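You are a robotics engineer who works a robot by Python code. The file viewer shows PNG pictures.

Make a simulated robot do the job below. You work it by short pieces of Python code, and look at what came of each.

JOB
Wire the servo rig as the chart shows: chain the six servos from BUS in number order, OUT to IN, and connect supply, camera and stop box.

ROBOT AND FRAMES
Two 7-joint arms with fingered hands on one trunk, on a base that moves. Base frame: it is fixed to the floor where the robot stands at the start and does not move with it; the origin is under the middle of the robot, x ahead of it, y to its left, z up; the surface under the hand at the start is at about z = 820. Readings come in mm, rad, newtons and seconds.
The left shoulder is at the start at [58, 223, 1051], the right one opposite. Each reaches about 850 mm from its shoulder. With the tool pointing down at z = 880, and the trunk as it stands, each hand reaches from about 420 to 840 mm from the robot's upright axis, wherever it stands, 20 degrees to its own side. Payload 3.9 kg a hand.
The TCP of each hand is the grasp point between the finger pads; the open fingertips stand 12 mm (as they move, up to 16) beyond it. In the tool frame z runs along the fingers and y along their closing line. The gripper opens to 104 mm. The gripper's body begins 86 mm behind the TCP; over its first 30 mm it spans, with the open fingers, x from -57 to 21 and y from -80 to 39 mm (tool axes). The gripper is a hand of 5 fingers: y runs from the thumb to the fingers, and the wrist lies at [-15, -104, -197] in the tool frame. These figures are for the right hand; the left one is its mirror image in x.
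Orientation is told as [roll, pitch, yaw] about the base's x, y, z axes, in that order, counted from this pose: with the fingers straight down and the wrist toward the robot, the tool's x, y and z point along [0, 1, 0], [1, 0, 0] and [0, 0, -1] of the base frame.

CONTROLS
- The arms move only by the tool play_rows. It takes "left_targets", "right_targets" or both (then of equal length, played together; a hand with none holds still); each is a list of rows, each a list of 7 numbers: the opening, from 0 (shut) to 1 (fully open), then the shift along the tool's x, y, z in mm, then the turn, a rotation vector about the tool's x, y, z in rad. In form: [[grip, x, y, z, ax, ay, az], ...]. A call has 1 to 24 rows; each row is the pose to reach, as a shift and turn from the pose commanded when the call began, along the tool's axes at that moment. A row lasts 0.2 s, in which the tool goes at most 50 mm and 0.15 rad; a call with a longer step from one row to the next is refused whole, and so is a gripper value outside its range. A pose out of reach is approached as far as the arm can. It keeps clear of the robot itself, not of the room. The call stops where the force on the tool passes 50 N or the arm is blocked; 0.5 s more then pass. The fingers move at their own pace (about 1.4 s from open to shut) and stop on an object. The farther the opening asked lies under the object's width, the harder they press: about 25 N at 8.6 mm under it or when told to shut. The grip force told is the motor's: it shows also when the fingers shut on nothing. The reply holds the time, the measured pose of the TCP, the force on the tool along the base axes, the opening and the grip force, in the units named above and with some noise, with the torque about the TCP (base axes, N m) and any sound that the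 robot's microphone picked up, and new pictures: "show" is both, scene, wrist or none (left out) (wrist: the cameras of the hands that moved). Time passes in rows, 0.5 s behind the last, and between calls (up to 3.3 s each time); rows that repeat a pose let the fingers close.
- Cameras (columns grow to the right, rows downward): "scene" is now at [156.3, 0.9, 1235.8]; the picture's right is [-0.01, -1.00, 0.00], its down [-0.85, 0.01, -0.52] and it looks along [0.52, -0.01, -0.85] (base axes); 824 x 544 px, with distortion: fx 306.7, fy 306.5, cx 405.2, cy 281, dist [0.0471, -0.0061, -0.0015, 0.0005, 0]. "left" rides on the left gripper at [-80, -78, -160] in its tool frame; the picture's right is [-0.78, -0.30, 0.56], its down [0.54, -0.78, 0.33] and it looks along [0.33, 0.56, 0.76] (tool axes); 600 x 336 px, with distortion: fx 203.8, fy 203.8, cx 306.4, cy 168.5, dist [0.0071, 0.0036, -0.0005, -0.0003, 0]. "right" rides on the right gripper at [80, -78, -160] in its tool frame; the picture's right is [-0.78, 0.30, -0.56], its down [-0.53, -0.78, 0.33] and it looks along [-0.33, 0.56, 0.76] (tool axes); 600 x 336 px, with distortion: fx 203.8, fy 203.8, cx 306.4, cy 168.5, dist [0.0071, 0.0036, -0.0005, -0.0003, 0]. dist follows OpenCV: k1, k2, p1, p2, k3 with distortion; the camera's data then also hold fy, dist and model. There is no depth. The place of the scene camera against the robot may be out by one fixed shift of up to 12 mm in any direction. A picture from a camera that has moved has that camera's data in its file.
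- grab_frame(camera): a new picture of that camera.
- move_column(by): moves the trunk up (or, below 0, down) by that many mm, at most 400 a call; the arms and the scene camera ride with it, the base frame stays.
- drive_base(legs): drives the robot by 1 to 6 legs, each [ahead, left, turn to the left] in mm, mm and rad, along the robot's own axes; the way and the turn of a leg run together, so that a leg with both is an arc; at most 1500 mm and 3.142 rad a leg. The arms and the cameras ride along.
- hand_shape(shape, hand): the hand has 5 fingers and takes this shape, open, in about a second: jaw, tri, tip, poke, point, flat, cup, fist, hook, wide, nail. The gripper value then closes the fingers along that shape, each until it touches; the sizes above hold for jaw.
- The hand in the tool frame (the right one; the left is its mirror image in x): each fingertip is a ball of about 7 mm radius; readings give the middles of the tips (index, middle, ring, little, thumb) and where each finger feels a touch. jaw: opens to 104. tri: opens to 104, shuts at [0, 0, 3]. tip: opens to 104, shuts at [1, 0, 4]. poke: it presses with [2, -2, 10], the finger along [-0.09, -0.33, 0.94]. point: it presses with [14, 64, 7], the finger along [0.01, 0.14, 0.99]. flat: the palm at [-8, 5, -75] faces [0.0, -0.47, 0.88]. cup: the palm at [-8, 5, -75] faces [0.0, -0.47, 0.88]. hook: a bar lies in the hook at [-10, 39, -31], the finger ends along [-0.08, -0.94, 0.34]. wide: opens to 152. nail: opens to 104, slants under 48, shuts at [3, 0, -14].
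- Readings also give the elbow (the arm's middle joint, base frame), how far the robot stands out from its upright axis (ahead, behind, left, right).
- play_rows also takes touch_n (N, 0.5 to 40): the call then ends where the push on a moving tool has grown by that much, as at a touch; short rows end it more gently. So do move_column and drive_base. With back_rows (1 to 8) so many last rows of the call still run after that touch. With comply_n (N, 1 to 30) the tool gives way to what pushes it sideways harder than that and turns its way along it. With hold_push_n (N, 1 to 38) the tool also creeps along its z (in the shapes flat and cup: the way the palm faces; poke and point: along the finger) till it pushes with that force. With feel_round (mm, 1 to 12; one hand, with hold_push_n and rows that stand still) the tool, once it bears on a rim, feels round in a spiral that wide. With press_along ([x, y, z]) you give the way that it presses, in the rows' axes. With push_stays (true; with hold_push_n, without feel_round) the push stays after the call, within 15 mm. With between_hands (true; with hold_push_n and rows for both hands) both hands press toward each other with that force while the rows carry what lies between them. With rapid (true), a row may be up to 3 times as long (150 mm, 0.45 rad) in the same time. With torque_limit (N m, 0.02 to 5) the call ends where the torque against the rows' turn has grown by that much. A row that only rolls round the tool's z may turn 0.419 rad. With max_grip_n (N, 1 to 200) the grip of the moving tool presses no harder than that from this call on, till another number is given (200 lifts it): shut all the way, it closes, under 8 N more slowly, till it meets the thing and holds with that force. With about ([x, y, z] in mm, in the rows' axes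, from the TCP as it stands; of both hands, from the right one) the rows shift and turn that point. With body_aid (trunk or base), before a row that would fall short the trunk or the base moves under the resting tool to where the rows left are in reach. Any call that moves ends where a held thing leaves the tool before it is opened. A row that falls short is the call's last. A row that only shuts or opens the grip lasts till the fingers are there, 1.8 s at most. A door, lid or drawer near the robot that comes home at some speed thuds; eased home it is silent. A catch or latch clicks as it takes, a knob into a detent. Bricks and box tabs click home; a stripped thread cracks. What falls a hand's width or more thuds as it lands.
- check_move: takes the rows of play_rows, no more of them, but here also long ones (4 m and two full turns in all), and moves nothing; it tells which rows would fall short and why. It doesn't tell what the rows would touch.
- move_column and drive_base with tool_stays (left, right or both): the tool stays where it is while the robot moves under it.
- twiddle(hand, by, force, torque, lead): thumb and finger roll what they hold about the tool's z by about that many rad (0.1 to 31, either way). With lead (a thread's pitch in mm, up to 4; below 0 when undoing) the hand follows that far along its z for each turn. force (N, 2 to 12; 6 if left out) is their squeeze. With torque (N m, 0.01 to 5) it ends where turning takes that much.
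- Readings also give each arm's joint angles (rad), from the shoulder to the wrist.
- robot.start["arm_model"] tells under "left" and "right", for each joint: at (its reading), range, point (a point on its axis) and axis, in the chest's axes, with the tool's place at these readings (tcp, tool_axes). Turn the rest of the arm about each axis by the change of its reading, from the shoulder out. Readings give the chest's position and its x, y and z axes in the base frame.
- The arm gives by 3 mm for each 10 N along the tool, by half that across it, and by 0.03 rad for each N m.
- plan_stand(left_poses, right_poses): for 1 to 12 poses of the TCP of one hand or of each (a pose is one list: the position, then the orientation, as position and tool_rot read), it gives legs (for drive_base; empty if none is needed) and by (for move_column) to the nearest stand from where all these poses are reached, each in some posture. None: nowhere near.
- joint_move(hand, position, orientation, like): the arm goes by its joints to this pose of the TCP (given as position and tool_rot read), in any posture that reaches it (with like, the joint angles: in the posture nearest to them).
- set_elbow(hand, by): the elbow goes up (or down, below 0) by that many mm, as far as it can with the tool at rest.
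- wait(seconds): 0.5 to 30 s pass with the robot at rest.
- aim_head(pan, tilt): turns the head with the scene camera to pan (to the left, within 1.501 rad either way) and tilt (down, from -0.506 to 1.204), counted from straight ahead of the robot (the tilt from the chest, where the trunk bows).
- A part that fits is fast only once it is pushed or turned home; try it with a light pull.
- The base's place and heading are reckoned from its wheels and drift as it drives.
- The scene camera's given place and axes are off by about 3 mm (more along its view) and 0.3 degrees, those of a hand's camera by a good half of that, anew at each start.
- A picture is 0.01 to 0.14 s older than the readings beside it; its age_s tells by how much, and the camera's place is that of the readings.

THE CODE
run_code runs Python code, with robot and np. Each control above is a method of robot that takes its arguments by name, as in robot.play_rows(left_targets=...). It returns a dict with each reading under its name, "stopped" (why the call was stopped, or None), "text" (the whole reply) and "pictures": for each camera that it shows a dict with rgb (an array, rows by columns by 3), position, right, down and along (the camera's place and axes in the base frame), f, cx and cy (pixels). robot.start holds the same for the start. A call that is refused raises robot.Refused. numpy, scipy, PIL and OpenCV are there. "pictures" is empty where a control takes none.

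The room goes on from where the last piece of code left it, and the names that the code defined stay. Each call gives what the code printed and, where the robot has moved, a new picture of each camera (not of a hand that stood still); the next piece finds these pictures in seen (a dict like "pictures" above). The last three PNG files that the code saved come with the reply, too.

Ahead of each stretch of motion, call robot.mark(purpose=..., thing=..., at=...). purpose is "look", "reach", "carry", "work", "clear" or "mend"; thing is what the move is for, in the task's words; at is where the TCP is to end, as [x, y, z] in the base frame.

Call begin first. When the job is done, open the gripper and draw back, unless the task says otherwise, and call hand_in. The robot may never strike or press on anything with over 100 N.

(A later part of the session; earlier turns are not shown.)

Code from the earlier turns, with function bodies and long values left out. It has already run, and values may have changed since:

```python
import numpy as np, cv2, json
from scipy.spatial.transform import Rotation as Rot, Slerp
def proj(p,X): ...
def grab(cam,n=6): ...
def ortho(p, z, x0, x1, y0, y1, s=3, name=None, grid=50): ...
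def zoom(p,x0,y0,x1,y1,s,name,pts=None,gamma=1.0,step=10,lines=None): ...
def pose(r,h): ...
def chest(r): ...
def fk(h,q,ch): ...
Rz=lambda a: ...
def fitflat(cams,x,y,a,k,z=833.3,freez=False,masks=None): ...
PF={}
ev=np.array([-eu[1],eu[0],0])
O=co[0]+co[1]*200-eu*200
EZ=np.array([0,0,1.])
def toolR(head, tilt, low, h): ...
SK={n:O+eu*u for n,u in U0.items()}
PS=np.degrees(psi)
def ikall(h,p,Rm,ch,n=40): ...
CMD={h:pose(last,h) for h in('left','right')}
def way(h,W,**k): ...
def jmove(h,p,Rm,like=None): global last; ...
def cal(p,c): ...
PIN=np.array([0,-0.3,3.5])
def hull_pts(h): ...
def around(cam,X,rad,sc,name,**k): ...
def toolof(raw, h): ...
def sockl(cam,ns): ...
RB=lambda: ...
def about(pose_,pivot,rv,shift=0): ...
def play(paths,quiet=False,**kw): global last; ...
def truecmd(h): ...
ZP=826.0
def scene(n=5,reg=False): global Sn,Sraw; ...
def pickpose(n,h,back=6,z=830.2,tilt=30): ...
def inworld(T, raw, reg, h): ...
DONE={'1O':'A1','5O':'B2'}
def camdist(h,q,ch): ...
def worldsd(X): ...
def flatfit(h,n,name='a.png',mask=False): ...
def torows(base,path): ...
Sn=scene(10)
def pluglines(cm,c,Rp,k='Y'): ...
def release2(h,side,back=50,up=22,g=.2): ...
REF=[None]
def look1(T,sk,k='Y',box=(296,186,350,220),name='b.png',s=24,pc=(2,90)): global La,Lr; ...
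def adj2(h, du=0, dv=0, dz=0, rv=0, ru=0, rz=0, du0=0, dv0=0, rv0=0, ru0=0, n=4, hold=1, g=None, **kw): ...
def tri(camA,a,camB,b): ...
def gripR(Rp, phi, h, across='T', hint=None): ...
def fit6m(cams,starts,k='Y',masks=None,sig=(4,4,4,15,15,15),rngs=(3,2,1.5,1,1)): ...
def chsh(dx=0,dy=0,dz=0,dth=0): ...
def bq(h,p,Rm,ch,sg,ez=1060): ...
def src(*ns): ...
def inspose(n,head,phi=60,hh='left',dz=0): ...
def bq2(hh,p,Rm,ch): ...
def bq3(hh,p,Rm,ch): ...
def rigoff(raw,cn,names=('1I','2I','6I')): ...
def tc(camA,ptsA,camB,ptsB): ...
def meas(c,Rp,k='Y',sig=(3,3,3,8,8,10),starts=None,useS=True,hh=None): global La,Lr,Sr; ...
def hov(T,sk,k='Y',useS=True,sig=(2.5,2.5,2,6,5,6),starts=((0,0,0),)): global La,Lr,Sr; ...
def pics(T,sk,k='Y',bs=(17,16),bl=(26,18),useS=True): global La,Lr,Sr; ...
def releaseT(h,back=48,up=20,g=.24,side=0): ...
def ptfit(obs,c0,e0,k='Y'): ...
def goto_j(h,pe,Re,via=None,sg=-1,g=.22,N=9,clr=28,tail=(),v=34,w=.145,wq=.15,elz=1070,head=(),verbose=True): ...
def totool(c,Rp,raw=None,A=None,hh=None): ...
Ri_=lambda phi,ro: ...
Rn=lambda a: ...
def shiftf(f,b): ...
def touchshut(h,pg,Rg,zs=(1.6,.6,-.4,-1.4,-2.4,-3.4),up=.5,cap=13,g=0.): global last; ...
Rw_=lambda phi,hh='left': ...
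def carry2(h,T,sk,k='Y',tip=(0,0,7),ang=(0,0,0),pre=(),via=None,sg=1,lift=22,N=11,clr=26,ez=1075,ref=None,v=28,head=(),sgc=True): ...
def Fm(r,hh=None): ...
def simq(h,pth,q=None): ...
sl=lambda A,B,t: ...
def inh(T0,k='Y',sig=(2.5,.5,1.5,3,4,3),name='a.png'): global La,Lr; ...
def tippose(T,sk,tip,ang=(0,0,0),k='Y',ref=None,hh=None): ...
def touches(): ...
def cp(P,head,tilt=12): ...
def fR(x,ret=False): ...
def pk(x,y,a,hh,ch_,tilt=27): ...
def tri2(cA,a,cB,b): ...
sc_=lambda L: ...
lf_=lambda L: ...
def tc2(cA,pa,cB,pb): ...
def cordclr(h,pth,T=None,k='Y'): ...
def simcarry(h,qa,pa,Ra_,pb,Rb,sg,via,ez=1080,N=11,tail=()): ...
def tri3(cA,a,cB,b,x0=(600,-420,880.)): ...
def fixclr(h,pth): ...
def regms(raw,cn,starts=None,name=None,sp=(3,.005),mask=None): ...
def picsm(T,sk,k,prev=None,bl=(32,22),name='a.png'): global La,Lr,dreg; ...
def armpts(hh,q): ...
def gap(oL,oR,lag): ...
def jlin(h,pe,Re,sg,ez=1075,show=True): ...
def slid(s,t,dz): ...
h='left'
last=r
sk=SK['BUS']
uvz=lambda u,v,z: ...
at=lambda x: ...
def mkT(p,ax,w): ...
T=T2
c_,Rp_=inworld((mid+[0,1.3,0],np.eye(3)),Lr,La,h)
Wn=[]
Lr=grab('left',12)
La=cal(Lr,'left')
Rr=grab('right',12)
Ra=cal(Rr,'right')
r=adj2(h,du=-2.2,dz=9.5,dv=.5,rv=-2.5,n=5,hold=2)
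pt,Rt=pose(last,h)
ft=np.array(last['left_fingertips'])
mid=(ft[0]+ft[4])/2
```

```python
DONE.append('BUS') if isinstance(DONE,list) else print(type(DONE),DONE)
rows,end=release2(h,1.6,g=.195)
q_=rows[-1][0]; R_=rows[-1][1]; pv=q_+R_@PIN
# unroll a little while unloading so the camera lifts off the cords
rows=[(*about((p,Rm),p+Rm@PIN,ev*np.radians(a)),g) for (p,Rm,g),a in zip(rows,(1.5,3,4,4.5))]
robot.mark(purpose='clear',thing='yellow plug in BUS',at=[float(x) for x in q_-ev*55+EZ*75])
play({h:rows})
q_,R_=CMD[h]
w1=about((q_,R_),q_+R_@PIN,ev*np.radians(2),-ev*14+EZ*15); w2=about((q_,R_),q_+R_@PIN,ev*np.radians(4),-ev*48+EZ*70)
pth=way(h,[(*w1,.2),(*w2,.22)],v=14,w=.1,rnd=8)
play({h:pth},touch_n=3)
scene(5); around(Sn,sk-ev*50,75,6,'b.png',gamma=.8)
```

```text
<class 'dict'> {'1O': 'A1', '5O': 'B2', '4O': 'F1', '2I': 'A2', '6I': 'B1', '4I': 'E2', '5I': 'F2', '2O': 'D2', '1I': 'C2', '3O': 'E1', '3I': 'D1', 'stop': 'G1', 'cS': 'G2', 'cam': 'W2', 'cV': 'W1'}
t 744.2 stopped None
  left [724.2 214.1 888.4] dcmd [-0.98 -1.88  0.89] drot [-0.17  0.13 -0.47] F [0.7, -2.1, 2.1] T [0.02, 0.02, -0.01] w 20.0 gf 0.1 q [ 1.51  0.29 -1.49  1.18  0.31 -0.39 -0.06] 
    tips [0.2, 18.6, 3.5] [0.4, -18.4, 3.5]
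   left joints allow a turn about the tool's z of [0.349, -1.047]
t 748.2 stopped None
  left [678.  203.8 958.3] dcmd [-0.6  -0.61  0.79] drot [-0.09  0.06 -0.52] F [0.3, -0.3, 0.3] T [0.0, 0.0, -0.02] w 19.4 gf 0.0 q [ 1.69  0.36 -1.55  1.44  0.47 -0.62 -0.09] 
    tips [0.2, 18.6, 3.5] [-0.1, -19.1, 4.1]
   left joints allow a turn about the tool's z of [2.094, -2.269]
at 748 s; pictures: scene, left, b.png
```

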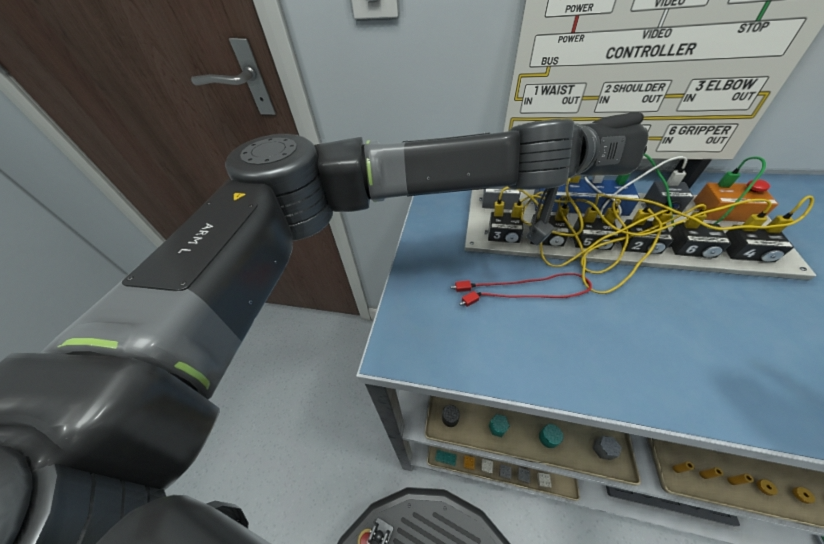

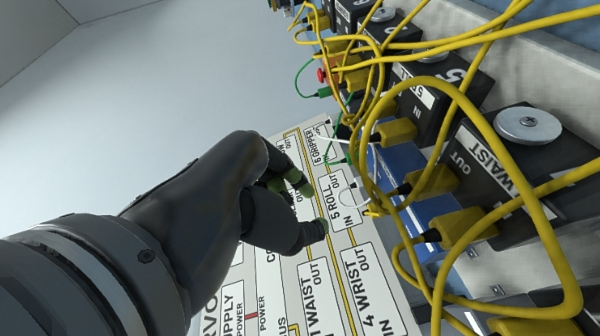

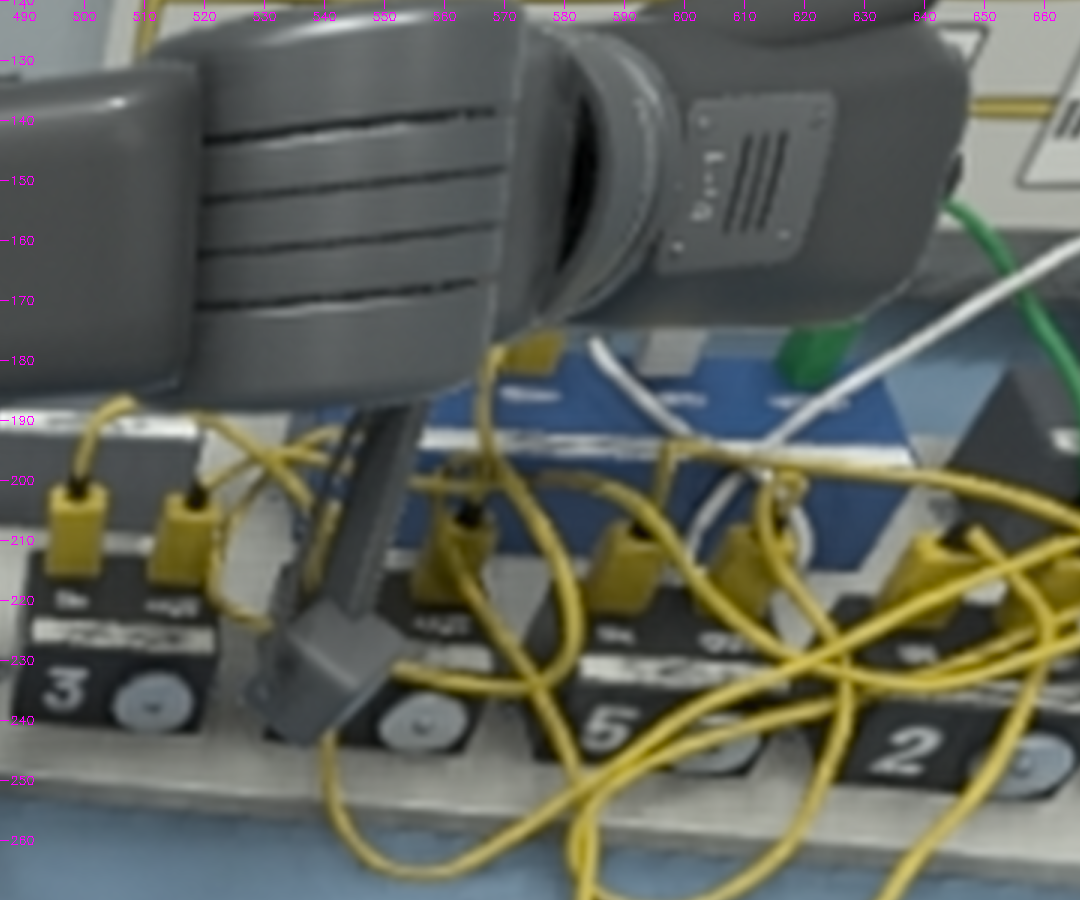

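```python
DONE['BUS']='C1'
scene(10)
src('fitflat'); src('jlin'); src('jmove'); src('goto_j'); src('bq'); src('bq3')
for n,a0 in(('R1',121),('R2',140)):
    f_,e=fitflat([Sn],*PF[n][:2],a0,'R',z=ZP); print(n,f_,e); PF[n]=f_
Ls=sum([pluglines(Sn,PF[n][:3],Rz(np.radians(PF[n][3])),'R') for n in('R1','R2')],[])
around(Sn,(PF['R1'][:3]+PF['R2'][:3])/2,22,20,'a.png',lines=Ls,gamma=.8)
ortho(Sn,824,380,620,120,400,s=3.5,name='b.png',grid=20)
```

```text
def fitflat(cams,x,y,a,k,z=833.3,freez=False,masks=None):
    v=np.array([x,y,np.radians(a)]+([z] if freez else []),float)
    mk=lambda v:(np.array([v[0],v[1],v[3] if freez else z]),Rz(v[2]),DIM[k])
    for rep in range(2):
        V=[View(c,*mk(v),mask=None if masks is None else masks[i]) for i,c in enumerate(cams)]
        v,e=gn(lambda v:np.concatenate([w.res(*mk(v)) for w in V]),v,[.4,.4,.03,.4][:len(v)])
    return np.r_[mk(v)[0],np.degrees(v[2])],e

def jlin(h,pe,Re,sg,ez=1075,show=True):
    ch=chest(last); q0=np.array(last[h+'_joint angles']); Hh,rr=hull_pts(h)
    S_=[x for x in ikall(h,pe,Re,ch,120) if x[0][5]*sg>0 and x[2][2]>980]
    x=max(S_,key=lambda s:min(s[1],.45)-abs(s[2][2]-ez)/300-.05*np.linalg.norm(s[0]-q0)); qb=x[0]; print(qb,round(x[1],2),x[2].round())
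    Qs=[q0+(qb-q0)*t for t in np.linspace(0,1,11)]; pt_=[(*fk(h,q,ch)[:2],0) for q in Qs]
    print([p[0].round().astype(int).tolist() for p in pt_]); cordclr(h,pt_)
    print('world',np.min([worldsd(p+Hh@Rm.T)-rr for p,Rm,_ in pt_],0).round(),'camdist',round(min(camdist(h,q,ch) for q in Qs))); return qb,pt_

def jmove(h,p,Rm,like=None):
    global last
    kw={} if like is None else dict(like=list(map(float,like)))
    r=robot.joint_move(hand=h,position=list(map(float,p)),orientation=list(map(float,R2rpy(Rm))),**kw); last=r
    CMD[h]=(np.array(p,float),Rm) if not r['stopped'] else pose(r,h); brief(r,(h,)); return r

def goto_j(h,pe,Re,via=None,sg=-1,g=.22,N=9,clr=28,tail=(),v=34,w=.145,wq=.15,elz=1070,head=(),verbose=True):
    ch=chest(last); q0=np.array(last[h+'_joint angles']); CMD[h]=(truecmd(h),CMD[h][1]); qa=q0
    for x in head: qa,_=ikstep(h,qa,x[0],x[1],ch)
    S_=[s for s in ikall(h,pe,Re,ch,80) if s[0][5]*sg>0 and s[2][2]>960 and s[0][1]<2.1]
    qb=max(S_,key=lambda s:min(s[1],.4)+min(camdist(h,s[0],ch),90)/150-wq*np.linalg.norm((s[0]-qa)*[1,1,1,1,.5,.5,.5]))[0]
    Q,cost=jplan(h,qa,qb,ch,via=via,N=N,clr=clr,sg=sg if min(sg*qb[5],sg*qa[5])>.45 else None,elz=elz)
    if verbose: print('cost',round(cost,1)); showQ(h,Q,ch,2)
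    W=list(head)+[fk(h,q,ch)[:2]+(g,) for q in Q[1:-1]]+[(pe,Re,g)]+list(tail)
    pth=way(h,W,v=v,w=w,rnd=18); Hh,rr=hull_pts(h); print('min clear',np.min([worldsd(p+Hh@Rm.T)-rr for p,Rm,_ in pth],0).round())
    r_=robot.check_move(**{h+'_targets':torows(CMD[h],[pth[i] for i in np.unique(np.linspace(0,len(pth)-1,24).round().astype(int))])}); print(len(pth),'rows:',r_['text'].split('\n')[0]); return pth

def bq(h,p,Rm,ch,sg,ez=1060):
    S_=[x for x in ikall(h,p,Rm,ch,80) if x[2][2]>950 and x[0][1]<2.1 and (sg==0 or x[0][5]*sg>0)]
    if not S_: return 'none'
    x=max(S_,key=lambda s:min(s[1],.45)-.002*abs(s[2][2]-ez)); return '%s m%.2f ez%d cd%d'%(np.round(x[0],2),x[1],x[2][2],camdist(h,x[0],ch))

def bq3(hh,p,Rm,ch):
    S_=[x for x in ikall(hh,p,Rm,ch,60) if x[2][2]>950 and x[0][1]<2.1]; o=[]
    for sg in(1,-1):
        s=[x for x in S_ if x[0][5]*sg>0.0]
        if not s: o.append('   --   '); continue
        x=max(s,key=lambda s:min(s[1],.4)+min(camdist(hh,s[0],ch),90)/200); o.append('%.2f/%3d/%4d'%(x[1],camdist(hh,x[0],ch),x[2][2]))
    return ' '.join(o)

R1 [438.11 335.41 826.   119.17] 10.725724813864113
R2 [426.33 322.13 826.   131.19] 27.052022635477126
at 748 s; pictures: a.png, b.png
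```

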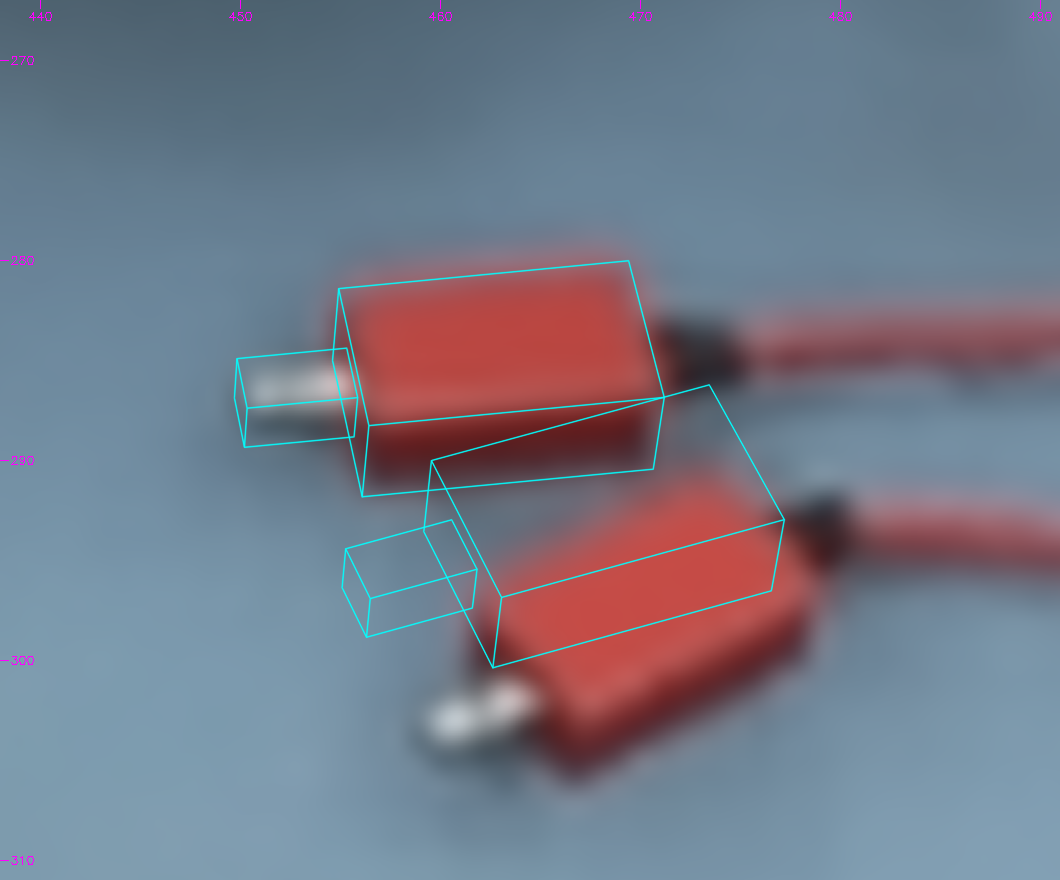

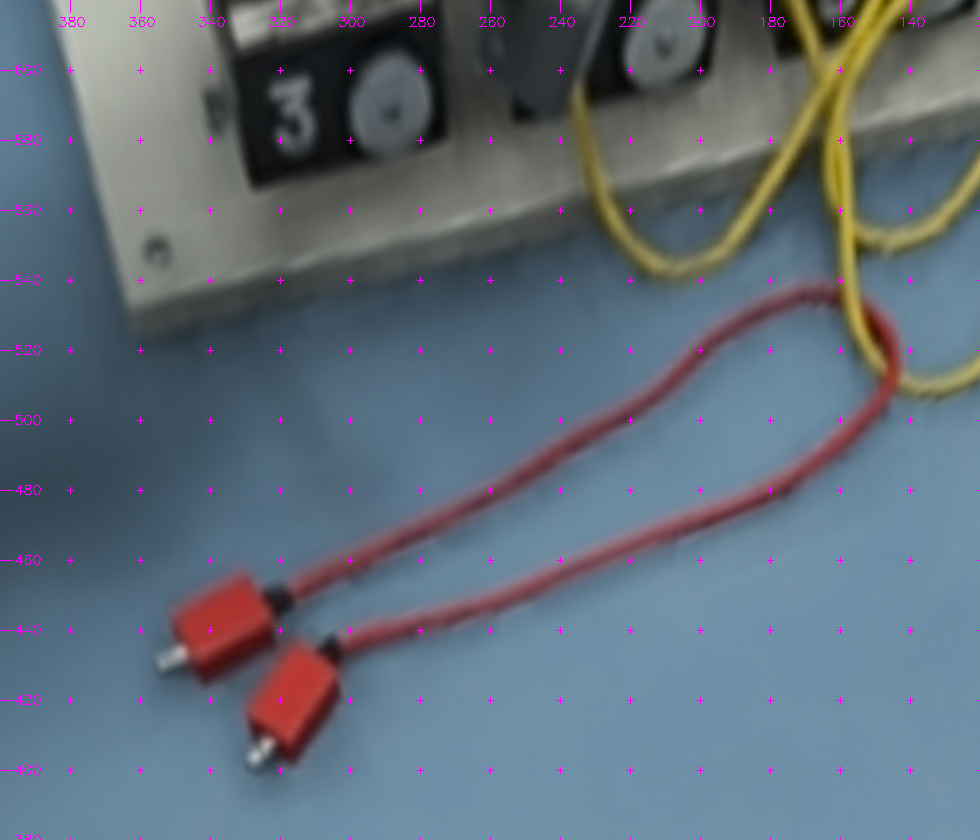

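```python
f_,e=fitflat([Sn],417,315,150,'R',z=ZP); print(f_,e); PF['R2']=f_
Ls=sum([pluglines(Sn,PF[n][:3],Rz(np.radians(PF[n][3])),'R') for n in('R1','R2')],[])
around(Sn,(PF['R1'][:3]+PF['R2'][:3])/2,22,20,'a.png',lines=Ls,gamma=.8)
ch=chest(last)
pg,Rg=pickpose('R2','right',back=-14,z=843,tilt=27)
print('pick',bq3('right',pg,Rg,ch)); print(bq('right',pg,Rg,ch,1)); print(bq('right',pg,Rg,ch,-1))
for n,hd in(('cP',PS),('cP',PS-15),('cP',PS-30),('sup',PS),('sup',PS-10),('sup',PS+10)):
    p_,R_=inspose(n,hd,63,'right'); X=p_+hull_pts('right')[0]@R_.T
    print(n,round(hd-PS),bq3('right',p_,R_,ch),bq('right',p_,R_,ch,1),(worldsd(X-EZ*10)-hull_pts('right')[1]).round())
    print(np.c_[((X-O)@RB().T)[:,:2],X[:,2]].round().astype(int).tolist())
```

```text
[417.16 315.6  826.   145.78] 8.594469405719703
pick 0.26/106/1182 0.42/106/1147
[ 1.74  0.36 -1.72  1.63 -1.3   0.68 -2.83] m0.18 ez1058 cd106
[ 1.74  0.36 -1.72  1.63  1.84 -0.68  0.32] m0.76 ez1058 cd106
cP 0 0.43/106/1090 0.44/106/1041 [ 1.75  0.22 -1.85  0.9  -0.41  0.32  0.82] m0.62 ez1059 cd106 [13. 53. 23. 38. 34. 20. 64. -7. 13. -1. 79. 35.]
[[177, -72, 902], [203, -62, 1004], [161, -12, 978], [74, 105, 960], [74, 107, 946], [74, 99, 932], [74, 66, 980], [64, 58, 915], [79, 22, 933], [139, 54, 928], [99, 32, 995], [169, -46, 934]]
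cP -15 0.45/106/1055 0.43/106/1103 [ 1.74  0.21 -1.79  1.06 -2.1   0.24  2.55] m0.45 ez1056 cd106 [25. 65. 25. 31. 29. 20. 64. -7. 18.  3. 79. 47.]
[[128, -86, 902], [155, -83, 1004], [128, -23, 978], [74, 112, 960], [75, 114, 946], [72, 106, 932], [64, 74, 980], [52, 69, 915], [57, 31, 933], [123, 45, 928], [79, 35, 995], [127, -59, 934]]
cP -30 0.24/106/1106 0.43/106/1106 [ 1.9   0.07 -2.11  1.08 -2.62  0.44 -2.77] m0.23 ez1104 cd106 [25. 70. 26. 25. 22. 20. 55. -7. 14.  6. 77. 48.]
[[76, -86, 902], [104, -90, 1004], [92, -26, 978], [75, 118, 960], [76, 121, 946], [72, 113, 932], [56, 84, 980], [43, 83, 915], [38, 44, 933], [106, 41, 928], [60, 42, 995], [82, -60, 934]]
sup 0 0.41/106/1081 0.42/106/1061 [ 1.75  0.04 -1.85  0.87 -0.74  0.22  1.2 ] m0.44 ez1059 cd106 [13. 53. 23. 38. 34. 20. 64. -7. 13. -1. 79. 35.]
[[82, -72, 902], [108, -62, 1004], [66, -12, 978], [-21, 105, 960], [-21, 107, 946], [-21, 99, 932], [-21, 66, 980], [-31, 58, 915], [-16, 22, 933], [44, 54, 928], [4, 32, 995], [74, -46, 934]]
sup -10 0.43/106/1053 0.41/106/1076 [ 1.73  0.03 -1.79  0.95 -2.05  0.24  2.51] m0.43 ez1053 cd106 [22. 61. 24. 34. 31. 20. 64. -2. 22.  2. 79. 44.]
[[50, -82, 902], [77, -77, 1004], [44, -21, 978], [-21, 109, 960], [-21, 112, 946], [-22, 104, 932], [-28, 71, 980], [-39, 65, 915], [-31, 27, 933], [34, 48, 928], [-9, 33, 995], [46, -56, 934]]
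sup 10 0.41/106/1054 0.42/106/1022 [ 1.75  0.   -1.92  0.69 -0.15  0.47  0.6 ] m0.40 ez1058 cd106 [ 2. 44. 23. 42. 34. 20. 64. -3. 12. -2. 79. 24.]
[[113, -55, 902], [137, -41, 1004], [87, 1, 978], [-19, 101, 960], [-20, 103, 946], [-18, 95, 932], [-13, 62, 980], [-21, 53, 915], [0, 20, 933], [54, 61, 928], [18, 33, 995], [101, -32, 934]]
at 748 s; pictures: a.png
```

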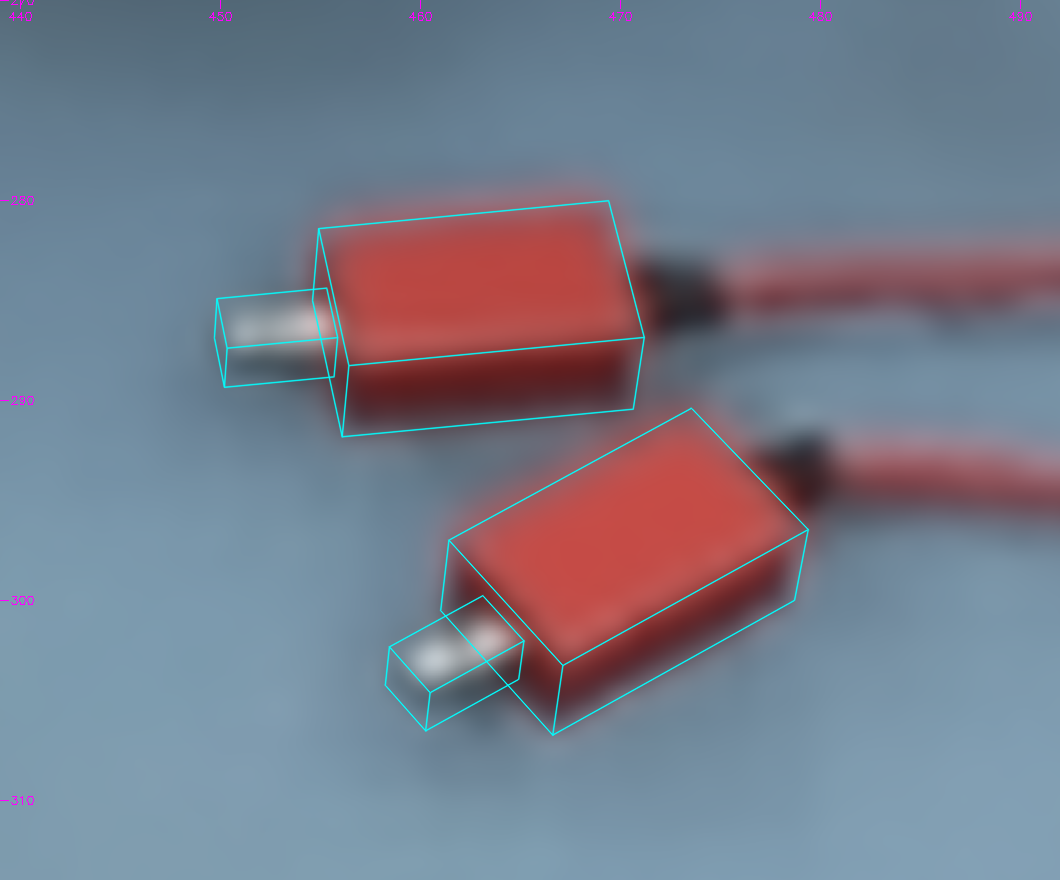

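```python
h='left'; CMD[h]=(truecmd(h),CMD[h][1])
pL=np.array([520,560,1030.]); RL=toolR(5,62,'index','left')
pthL=way(h,[(np.array([640,215,1020.]),toolR(PS,64,'index','left'),.3),(np.array([575,370,1045.]),toolR(10,63,'index','left'),.6),(pL,RL,1.)],v=42,w=.12,rnd=25)
o=simq(h,pthL); print(len(pthL),o[::2].round(2)); print(robot.check_move(left_targets=torows(CMD[h],pthL))['text'].split('\n')[0])
ch=chest(last); print([fk(h,q[:7],ch)[2].round() if len(fk(h,q[:7],ch))>2 and np.ndim(fk(h,q[:7],ch)[2])==1 else None for q in o[::3]])
qb,pt_=jlin('right',pg+EZ*70,Rg,-1,ez=1080)
```

```text
camdist min 104.0 err 0.0 q end [ 1.92  1.45 -1.54  1.9   1.93 -0.61 -1.53] clear [109. 150. 116. 105. 102. 109. 140.  78.  98.  79. 160. 133.]
12 [[  1.73   0.37  -1.55   1.49   0.53  -0.69  -0.1  106.24   0.  ]
 [  1.87   0.49  -1.55   1.67   0.71  -0.83  -0.18 106.24   0.  ]
 [  1.9    0.75  -1.54   1.86   0.84  -0.76  -0.29 106.23   0.  ]
 [  1.95   1.01  -1.56   1.97   1.06  -0.66  -0.52 106.21   0.  ]
 [  1.97   1.24  -1.59   1.98   1.43  -0.56  -0.94 106.07   0.  ]
 [  1.94   1.42  -1.55   1.92   1.84  -0.59  -1.43 104.85   0.  ]]
every row is in reach
[None, None, None, None]
[ 1.79  0.37 -1.57  1.64  1.86 -0.84  0.37] 0.77 [ 325. -104. 1078.]
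[[431, -87, 1030], [462, -19, 1081], [492, 33, 1129], [525, 72, 1163], [559, 106, 1175], [589, 141, 1162], [605, 183, 1124], [596, 228, 1069], [559, 272, 1009], [493, 306, 954], [407, 323, 916]]
cord clear [231. 175. 143. 106. 113. 122. 110. 154. 164. 119. 122. 224. 173. 172. 152. 107.] at end [276. 183. 162. 175. 190. 204. 154. 214. 203. 200. 146. 252. 203. 206. 207. 225.]
world [196. 199. 159.  81.  82.  91. 108. 122. 155. 118. 134. 229.] camdist 85
at 748 s; pictures: scene
```

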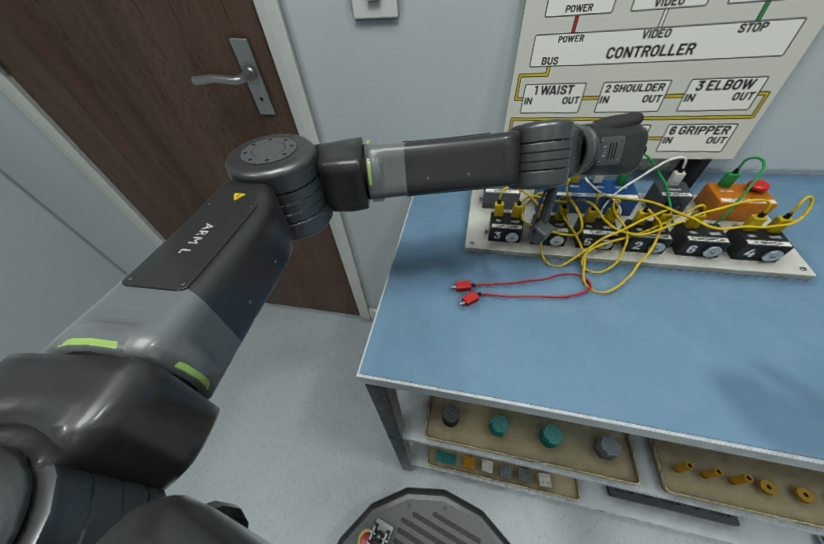

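```python
camp=np.array([-80,-78,-160.]); cR=np.array([-0.78,-0.30,0.56]); cD=np.array([0.54,-0.78,0.33]); cA=np.array([0.33,0.56,0.76])
Hh,rr=hull_pts('left'); Hh2=np.r_[Hh,[[0,62,4],[0,-62,4],[0,0,0]]]; rr2=np.r_[rr,9,9,9]
rng=np.random.default_rng(1); out=[]
for i in range(120000):
    hd=rng.uniform(-130,40); tl=rng.uniform(-30,80); ro=rng.uniform(-40,40)
    Rm=toolR(hd,tl,'index','left')@Rot.from_rotvec([0,0,np.radians(ro)]).as_matrix()
    cp_=uvz(rng.uniform(-330,-120),rng.uniform(-40,125),rng.uniform(905,1030)); p=cp_-Rm@camp; ok=True
    for n in('cP','sup'):
        dv_=Rm.T@(SK[n]+EZ*8-cp_); z=dv_@cA
        if z<=0: ok=False;break
        px,py=306+204*(dv_@cR)/z,168+204*(dv_@cD)/z
        if not(30<px<570 and 25<py<310) or (px<365 and py>105): ok=False;break
    if not ok: continue
    X=p+Hh2@Rm.T; Y=(X-O)@RB().T
    if (Y[:,1]+rr2).max()>135 or (Y[:,0]+rr2).max()>-105 or (X[:,2]-rr2).min()<855: continue
    d_=RB()@(cp_-SK['cP']); az=np.degrees(np.arctan2(-d_[1],-d_[0])); el=np.degrees(np.arctan2(d_[2],np.hypot(*d_[:2])))
    out.append((np.linalg.norm(d_)/np.cos(np.radians(az))/np.sqrt(1+((px-306)/204)**2*.5),hd,tl,ro,az,el,px,py,*p))
out=np.array(sorted(out)); print(len(out))
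q0=np.array(last['left_joint angles']); n_=0
for o_ in out[:250]:
    Rm=toolR(o_[1],o_[2],'index','left')@Rot.from_rotvec([0,0,np.radians(o_[3])]).as_matrix()
    S_=[x for x in ikall('left',o_[8:],Rm,ch,20) if x[0][5]<-.2 and x[2][2]>950 and x[1]>.25 and camdist('left',x[0],ch)>85]
    if S_:
        x=min(S_,key=lambda s:np.linalg.norm(s[0]-q0)); print(o_.round(),x[0].round(2),x[2].round(),round(np.linalg.norm(x[0]-q0),2)); n_+=1
        if n_>14: break
```

```text
112
[344. -76.  77.  39.  11.  12. 556. 287. 473. 465. 947.] [ 1.69  1.02 -1.49  1.27  2.53 -1.66  2.69] [ 201.  709. 1054.] 3.67
[352. -72.  76.  38.   7.  11. 481. 278. 528. 444. 924.] [ 1.66  0.85 -1.49  1.05  2.5  -1.65  2.68] [ 244.  673. 1046.] 3.64
[382. -69.  79.  38.   1.  12. 436. 229. 572. 458. 948.] [ 1.7   0.71 -1.49  0.73  2.54 -1.75  2.62] [ 274.  639. 1054.] 3.67
[ 384.  -65.   76.    5.   18.   15.  524.  310.  489.  437. 1019.] [ 1.29  0.85 -0.68  1.25  2.46 -1.72 -2.68] [224. 679. 980.] 3.62
[388. -70.  78.  35.   4.   6. 443. 277. 544. 468. 905.] [ 1.61  0.8  -1.49  0.88  2.54 -1.7   2.61] [ 252.  663. 1034.] 3.64
[401. -64.  74.  35.   3.   7. 402. 267. 574. 460. 902.] [ 1.63  0.75 -1.49  0.83  2.49 -1.63  2.72] [ 265.  650. 1038.] 3.67
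[ 404.  -61.   78.  -14.   19.   14.  498.  302.  521.  447. 1042.] [ 1.3   0.82 -0.68  1.13  2.6  -1.62 -2.47] [230. 672. 978.] 3.52
[ 408.  -60.   75.   -3.   19.   18.  515.  289.  503.  442. 1056.] [ 1.35  0.86 -0.68  1.23  2.5  -1.63 -2.49] [225. 681. 993.] 3.47
[417. -60.  75.   8.  19.  10. 474. 304. 492. 437. 979.] [ 1.19  0.9  -0.68  1.34  2.41 -1.61 -2.74] [204. 689. 964.] 3.62
[ 420.  -48.   73.  -40.   14.   11.  439.  203.  640.  501. 1018.] [ 1.84  0.64 -2.3   0.51 -2.37 -1.59 -2.63] [ 283.  625. 1076.] 4.12
[434. -60.  68.   3.  15.   9. 412. 296. 530. 445. 953.] [ 1.27  0.75 -0.68  1.08  2.27 -1.75 -2.67] [241. 656. 965.] 3.52
[437. -60.  74.   2.  18.   5. 426. 306. 510. 443. 946.] [ 1.16  0.84 -0.68  1.22  2.39 -1.63 -2.74] [212. 677. 951.] 3.62
[438. -52.  51.  29.  16.  19. 397. 309. 524. 438. 939.] [ 1.48  0.8  -0.95  1.28  2.02 -1.73 -2.68] [ 248.  664. 1012.] 3.31
[ 448.  -40.   72.  -34.   19.   12.  434.  199.  610.  498. 1024.] [ 1.26  0.84 -0.68  1.04  2.58 -1.24 -2.22] [223. 677. 972.] 3.27
[ 460.   -8.   79.   -8.   20.   14.  402.   76.  646.  533. 1040.] [ 1.2   0.98 -0.68  1.4   2.15 -0.71 -2.21] [187. 706. 978.] 2.95
at 748 s; pictures: none, as the robot has not moved
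```

```python
out=[]
for i in range(60000):
    hd=rng.uniform(-35,25); tl=rng.uniform(35,80); ro=rng.uniform(-15,15)
    Rm=toolR(hd,tl,'index','left')@Rot.from_rotvec([0,0,np.radians(ro)]).as_matrix()
    cp_=uvz(rng.uniform(-330,-120),rng.uniform(-90,60),rng.uniform(915,1030)); p=cp_-Rm@camp; ok=True
    for n in('sup','cP'):
        dv_=Rm.T@(SK[n]+EZ*8-cp_); z=dv_@cA
        if z<=0: ok=False;break
        px,py=306+204*(dv_@cR)/z,168+204*(dv_@cD)/z
        if not(30<px<570 and 20<py<310) or (px<350 and py>115): ok=False;break
    if not ok: continue
    X=p+Hh2@Rm.T; Y=(X-O)@RB().T
    if (Y[:,1]+rr2).max()>135 or (Y[:,0]+rr2).max()>-100 or (X[:,2]-rr2).min()<865: continue
    d_=RB()@(cp_-SK['cP']); az=np.degrees(np.arctan2(-d_[1],-d_[0])); el=np.degrees(np.arctan2(d_[2],np.hypot(*d_[:2])))
    out.append((np.linalg.norm(d_)/np.cos(np.radians(az)),hd,tl,ro,az,el,px,py,*p))
out=np.array(sorted(out)); print(len(out)); print(out[:14].round())
```

```text
1453
[[436.  24.  54.  -2.  32.   7. 265.  32. 656. 513. 889.]
 [438.  14.  43.   1.  25.  10. 257.  64. 662. 519. 881.]
 [438.  13.  51.  -0.  26.   7. 262.  62. 664. 517. 884.]
 [439.  17.  67.  -0.  28.   8. 291.  39. 664. 516. 940.]
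 [440.  19.  52.   4.  26.  11. 266.  50. 666. 523. 910.]
 [442.   8.  72.  -3.  25.   6. 310.  54. 664. 516. 950.]
 [443.  20.  67.   7.  28.  11. 277.  40. 664. 517. 953.]
 [443.  22.  47.   1.  28.  12. 268.  34. 659. 530. 901.]
 [445.  15.  46.  -4.  26.   9. 269.  46. 659. 530. 885.]
 [446.   3.  73. -13.  24.   8. 351.  44. 662. 522. 975.]
 [446.  22.  55.   9.  26.  13. 258.  43. 666. 533. 924.]
 [447.  16.  67.  -0.  27.  14. 312.  26. 667. 523. 980.]
 [447.  13.  39.   2.  24.  13. 260.  69. 656. 523. 889.]
 [448.   9.  41.  -9.  24.  12. 283.  59. 660. 527. 894.]]
at 748 s; pictures: none, as the robot has not moved
```

```python
h='left'; CMD[h]=(truecmd(h),CMD[h][1])
pL=np.array([655,535,968.]); RL=toolR(4,60,'index','left')
for n in('sup','cP'):
    dv_=RL.T@(SK[n]+EZ*8-pL-RL@camp); z=dv_@cA; print(306+204*(dv_@cR)/z,168+204*(dv_@cD)/z,np.linalg.norm(dv_))
pthL=way(h,[(np.array([645,212,1025.]),toolR(PS,64,'index','left'),.25),(np.array([630,380,1030.]),toolR(9,62,'index','left'),.5),(pL,RL,.8)],v=40,w=.12,rnd=30)
o=simq(h,pthL); print(len(pthL),o[::2].round(2)); print(robot.check_move(left_targets=torows(CMD[h],pthL))['text'].split('\n')[0])
X=pL+Hh2@RL.T; print(((X-O)@RB().T).max(0))
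if o[:,8].max()<.01 and o[:,7].min()>80:
    robot.mark(purpose='clear',thing='left hand away from the rig',at=[float(x) for x in pL])
    play({h:pthL})
    Lr=grab('left',8); La=cal(Lr,'left'); around(La,(SK['cP']+SK['sup'])/2,45,10,'a.png',gamma=.8,lines=sockl(La,['cP','sup']))
```

```text
325.40646733040575 93.73159696129025 358.70283278175145
308.7714733469006 73.41487656679229 442.1410506120092
camdist min 105.0 err 0.001 q end [ 1.69  1.04 -1.45  1.4   2.05 -0.57 -1.8 ] clear [108. 148. 115.  70.  68.  76. 102.  78.  97.  79. 136. 131.]
12 [[  1.73   0.37  -1.55   1.48   0.53  -0.68  -0.1  106.24   0.  ]
 [  1.87   0.45  -1.56   1.6    0.73  -0.8   -0.2  106.24   0.  ]
 [  1.89   0.67  -1.57   1.69   0.89  -0.68  -0.37 106.22   0.  ]
 [  1.93   0.86  -1.62   1.71   1.18  -0.55  -0.67 106.2    0.  ]
 [  1.88   0.98  -1.64   1.6    1.61  -0.45  -1.19 106.17   0.  ]
 [  1.73   1.04  -1.5    1.44   1.99  -0.53  -1.71 105.63   0.  ]]
every row is in reach
[-130.11  122.99  213.24]
t 751.4 stopped None
  left [656.7 534.6 966.9] dcmd [ 1.7 -0.4 -1.1] drot [-0.3   0.22 -0.35] F [0.3, -0.5, 0.4] T [0.01, 0.04, 0.03] w 84.8 gf 0.2 q [ 1.7   1.03 -1.45  1.38  2.06 -0.58 -1.81] 
    tips [0.2, 48.3, 3.8] [0.3, -49.1, 3.6]
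   left joints allow a turn about the tool's z of [3.316, -1.92]
at 751 s; pictures: scene, left, a.png
```

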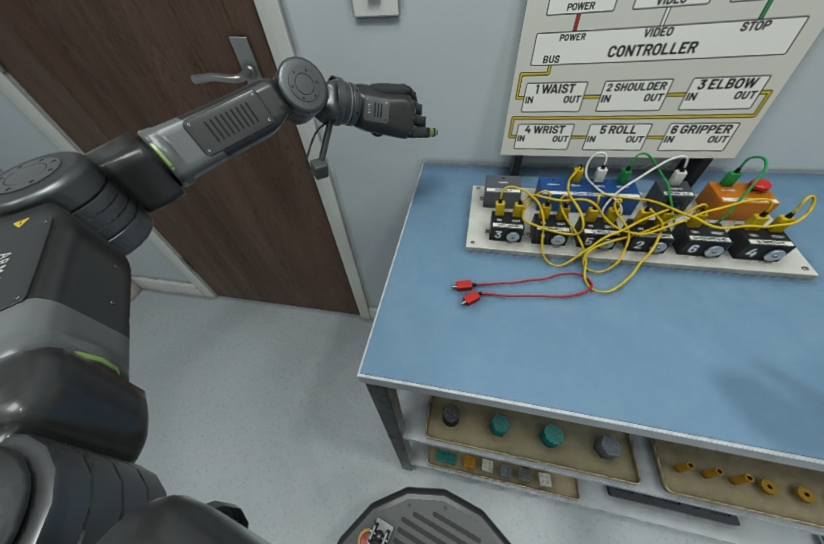

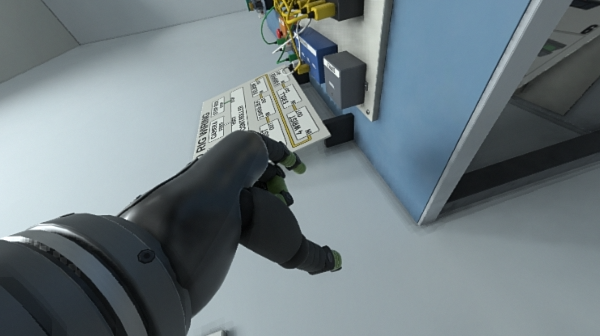

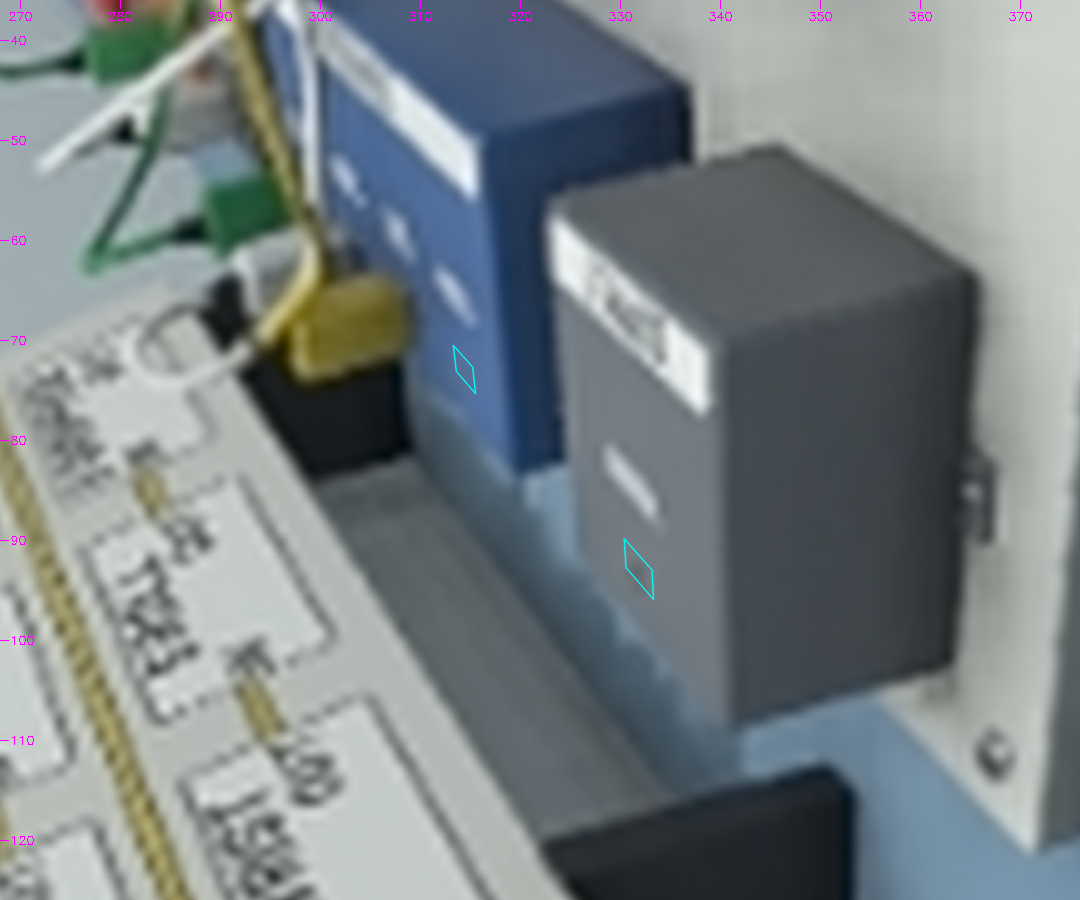

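```python
LrefRaw=grab('left',24); Lref=cal(LrefRaw,'left')
scene(16); Sref=Sn; around(Sn,(SK['cP']+SK['sup'])/2-ev*30,45,10,'b.png',gamma=.8,lines=sockl(Sn,['cP','sup']))
h='right'; REF[0]=None
pg,Rg=pickpose('R2','right',back=-14,z=843,tilt=27)
qb,pt_=jlin('right',pg+EZ*50,Rg,-1,ez=1080)
robot.mark(purpose='reach',thing='near plug of the red lead',at=[float(x) for x in pg])
r=jmove(h,pg+EZ*50,Rg,like=qb)
if not r['stopped']:
    play({h:way(h,[(pg,Rg,.205)],v=20,w=.1)})
    f_,T,raw=flatfit(h,'R2',mask=True)
    f1,T1,_=flatfit(h,'R1',name='c.png',mask=True)
```

```text
[ 1.82  0.37 -1.66  1.64  1.89 -0.76  0.35] 0.77 [ 326. -104. 1083.]
[[432, -88, 1031], [461, -19, 1080], [490, 34, 1125], [522, 75, 1157], [555, 110, 1167], [585, 147, 1151], [600, 189, 1112], [592, 233, 1056], [556, 275, 994], [492, 307, 937], [407, 323, 896]]
cord clear [227. 165. 131. 100. 102. 112. 101. 144. 155. 109. 110. 214. 163. 161. 141. 101.] at end [265. 170. 152. 177. 192. 205. 151. 212. 197. 197. 139. 241. 196. 199. 201. 227.]
world [195. 179. 139.  65.  63.  71.  93. 102. 136.  98. 120. 209.] camdist 85
t 756.1 stopped None
  right [407.3 322.7 896.1] dcmd [ 0.24 -0.13 -0.02] drot [0.11 0.26 0.2 ] F [0.5, 0.3, 0.0] T [0.0, 0.03, -0.02] w 22.3 gf 0.0 q [ 1.76  0.38 -1.58  1.65  1.84 -0.81  0.36] 
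    tips [-0.1, 20.7, 4.4] [0.5, -21.0, 2.8]
t 757.2 stopped None
  right [406.9 322.9 846.5] dcmd [-0.16  0.07  0.38] drot [ 0.16  0.43 -0.03] F [0.9, -0.1, -0.2] T [0.0, 0.05, 0.01] w 19.4 gf 0.1 q [ 1.68  0.38 -1.64  1.64  1.79 -0.74  0.33] 
    tips [-0.1, 17.8, 5.3] [0.0, -19.3, 2.7]
   right joints allow a turn about the tool's z of [2.793, -1.745]
R2 hand cam [418.39 317.48 826.   144.66] 5.8 was [417.16 315.6  826.   145.78] tag-reading [ 3.28 -1.47 -2.47]
T [-16.26   1.41  11.91] yaw 1.1
R1 hand cam [441.17 335.15 826.   119.08] 11.7 was [438.11 335.41 826.   119.17] tag-reading [ 3.28 -1.47 -2.47]
T [-24.13  28.84   7.77] yaw 25.7
at 757 s; pictures: scene, right, b.png, a.png, c.png
```

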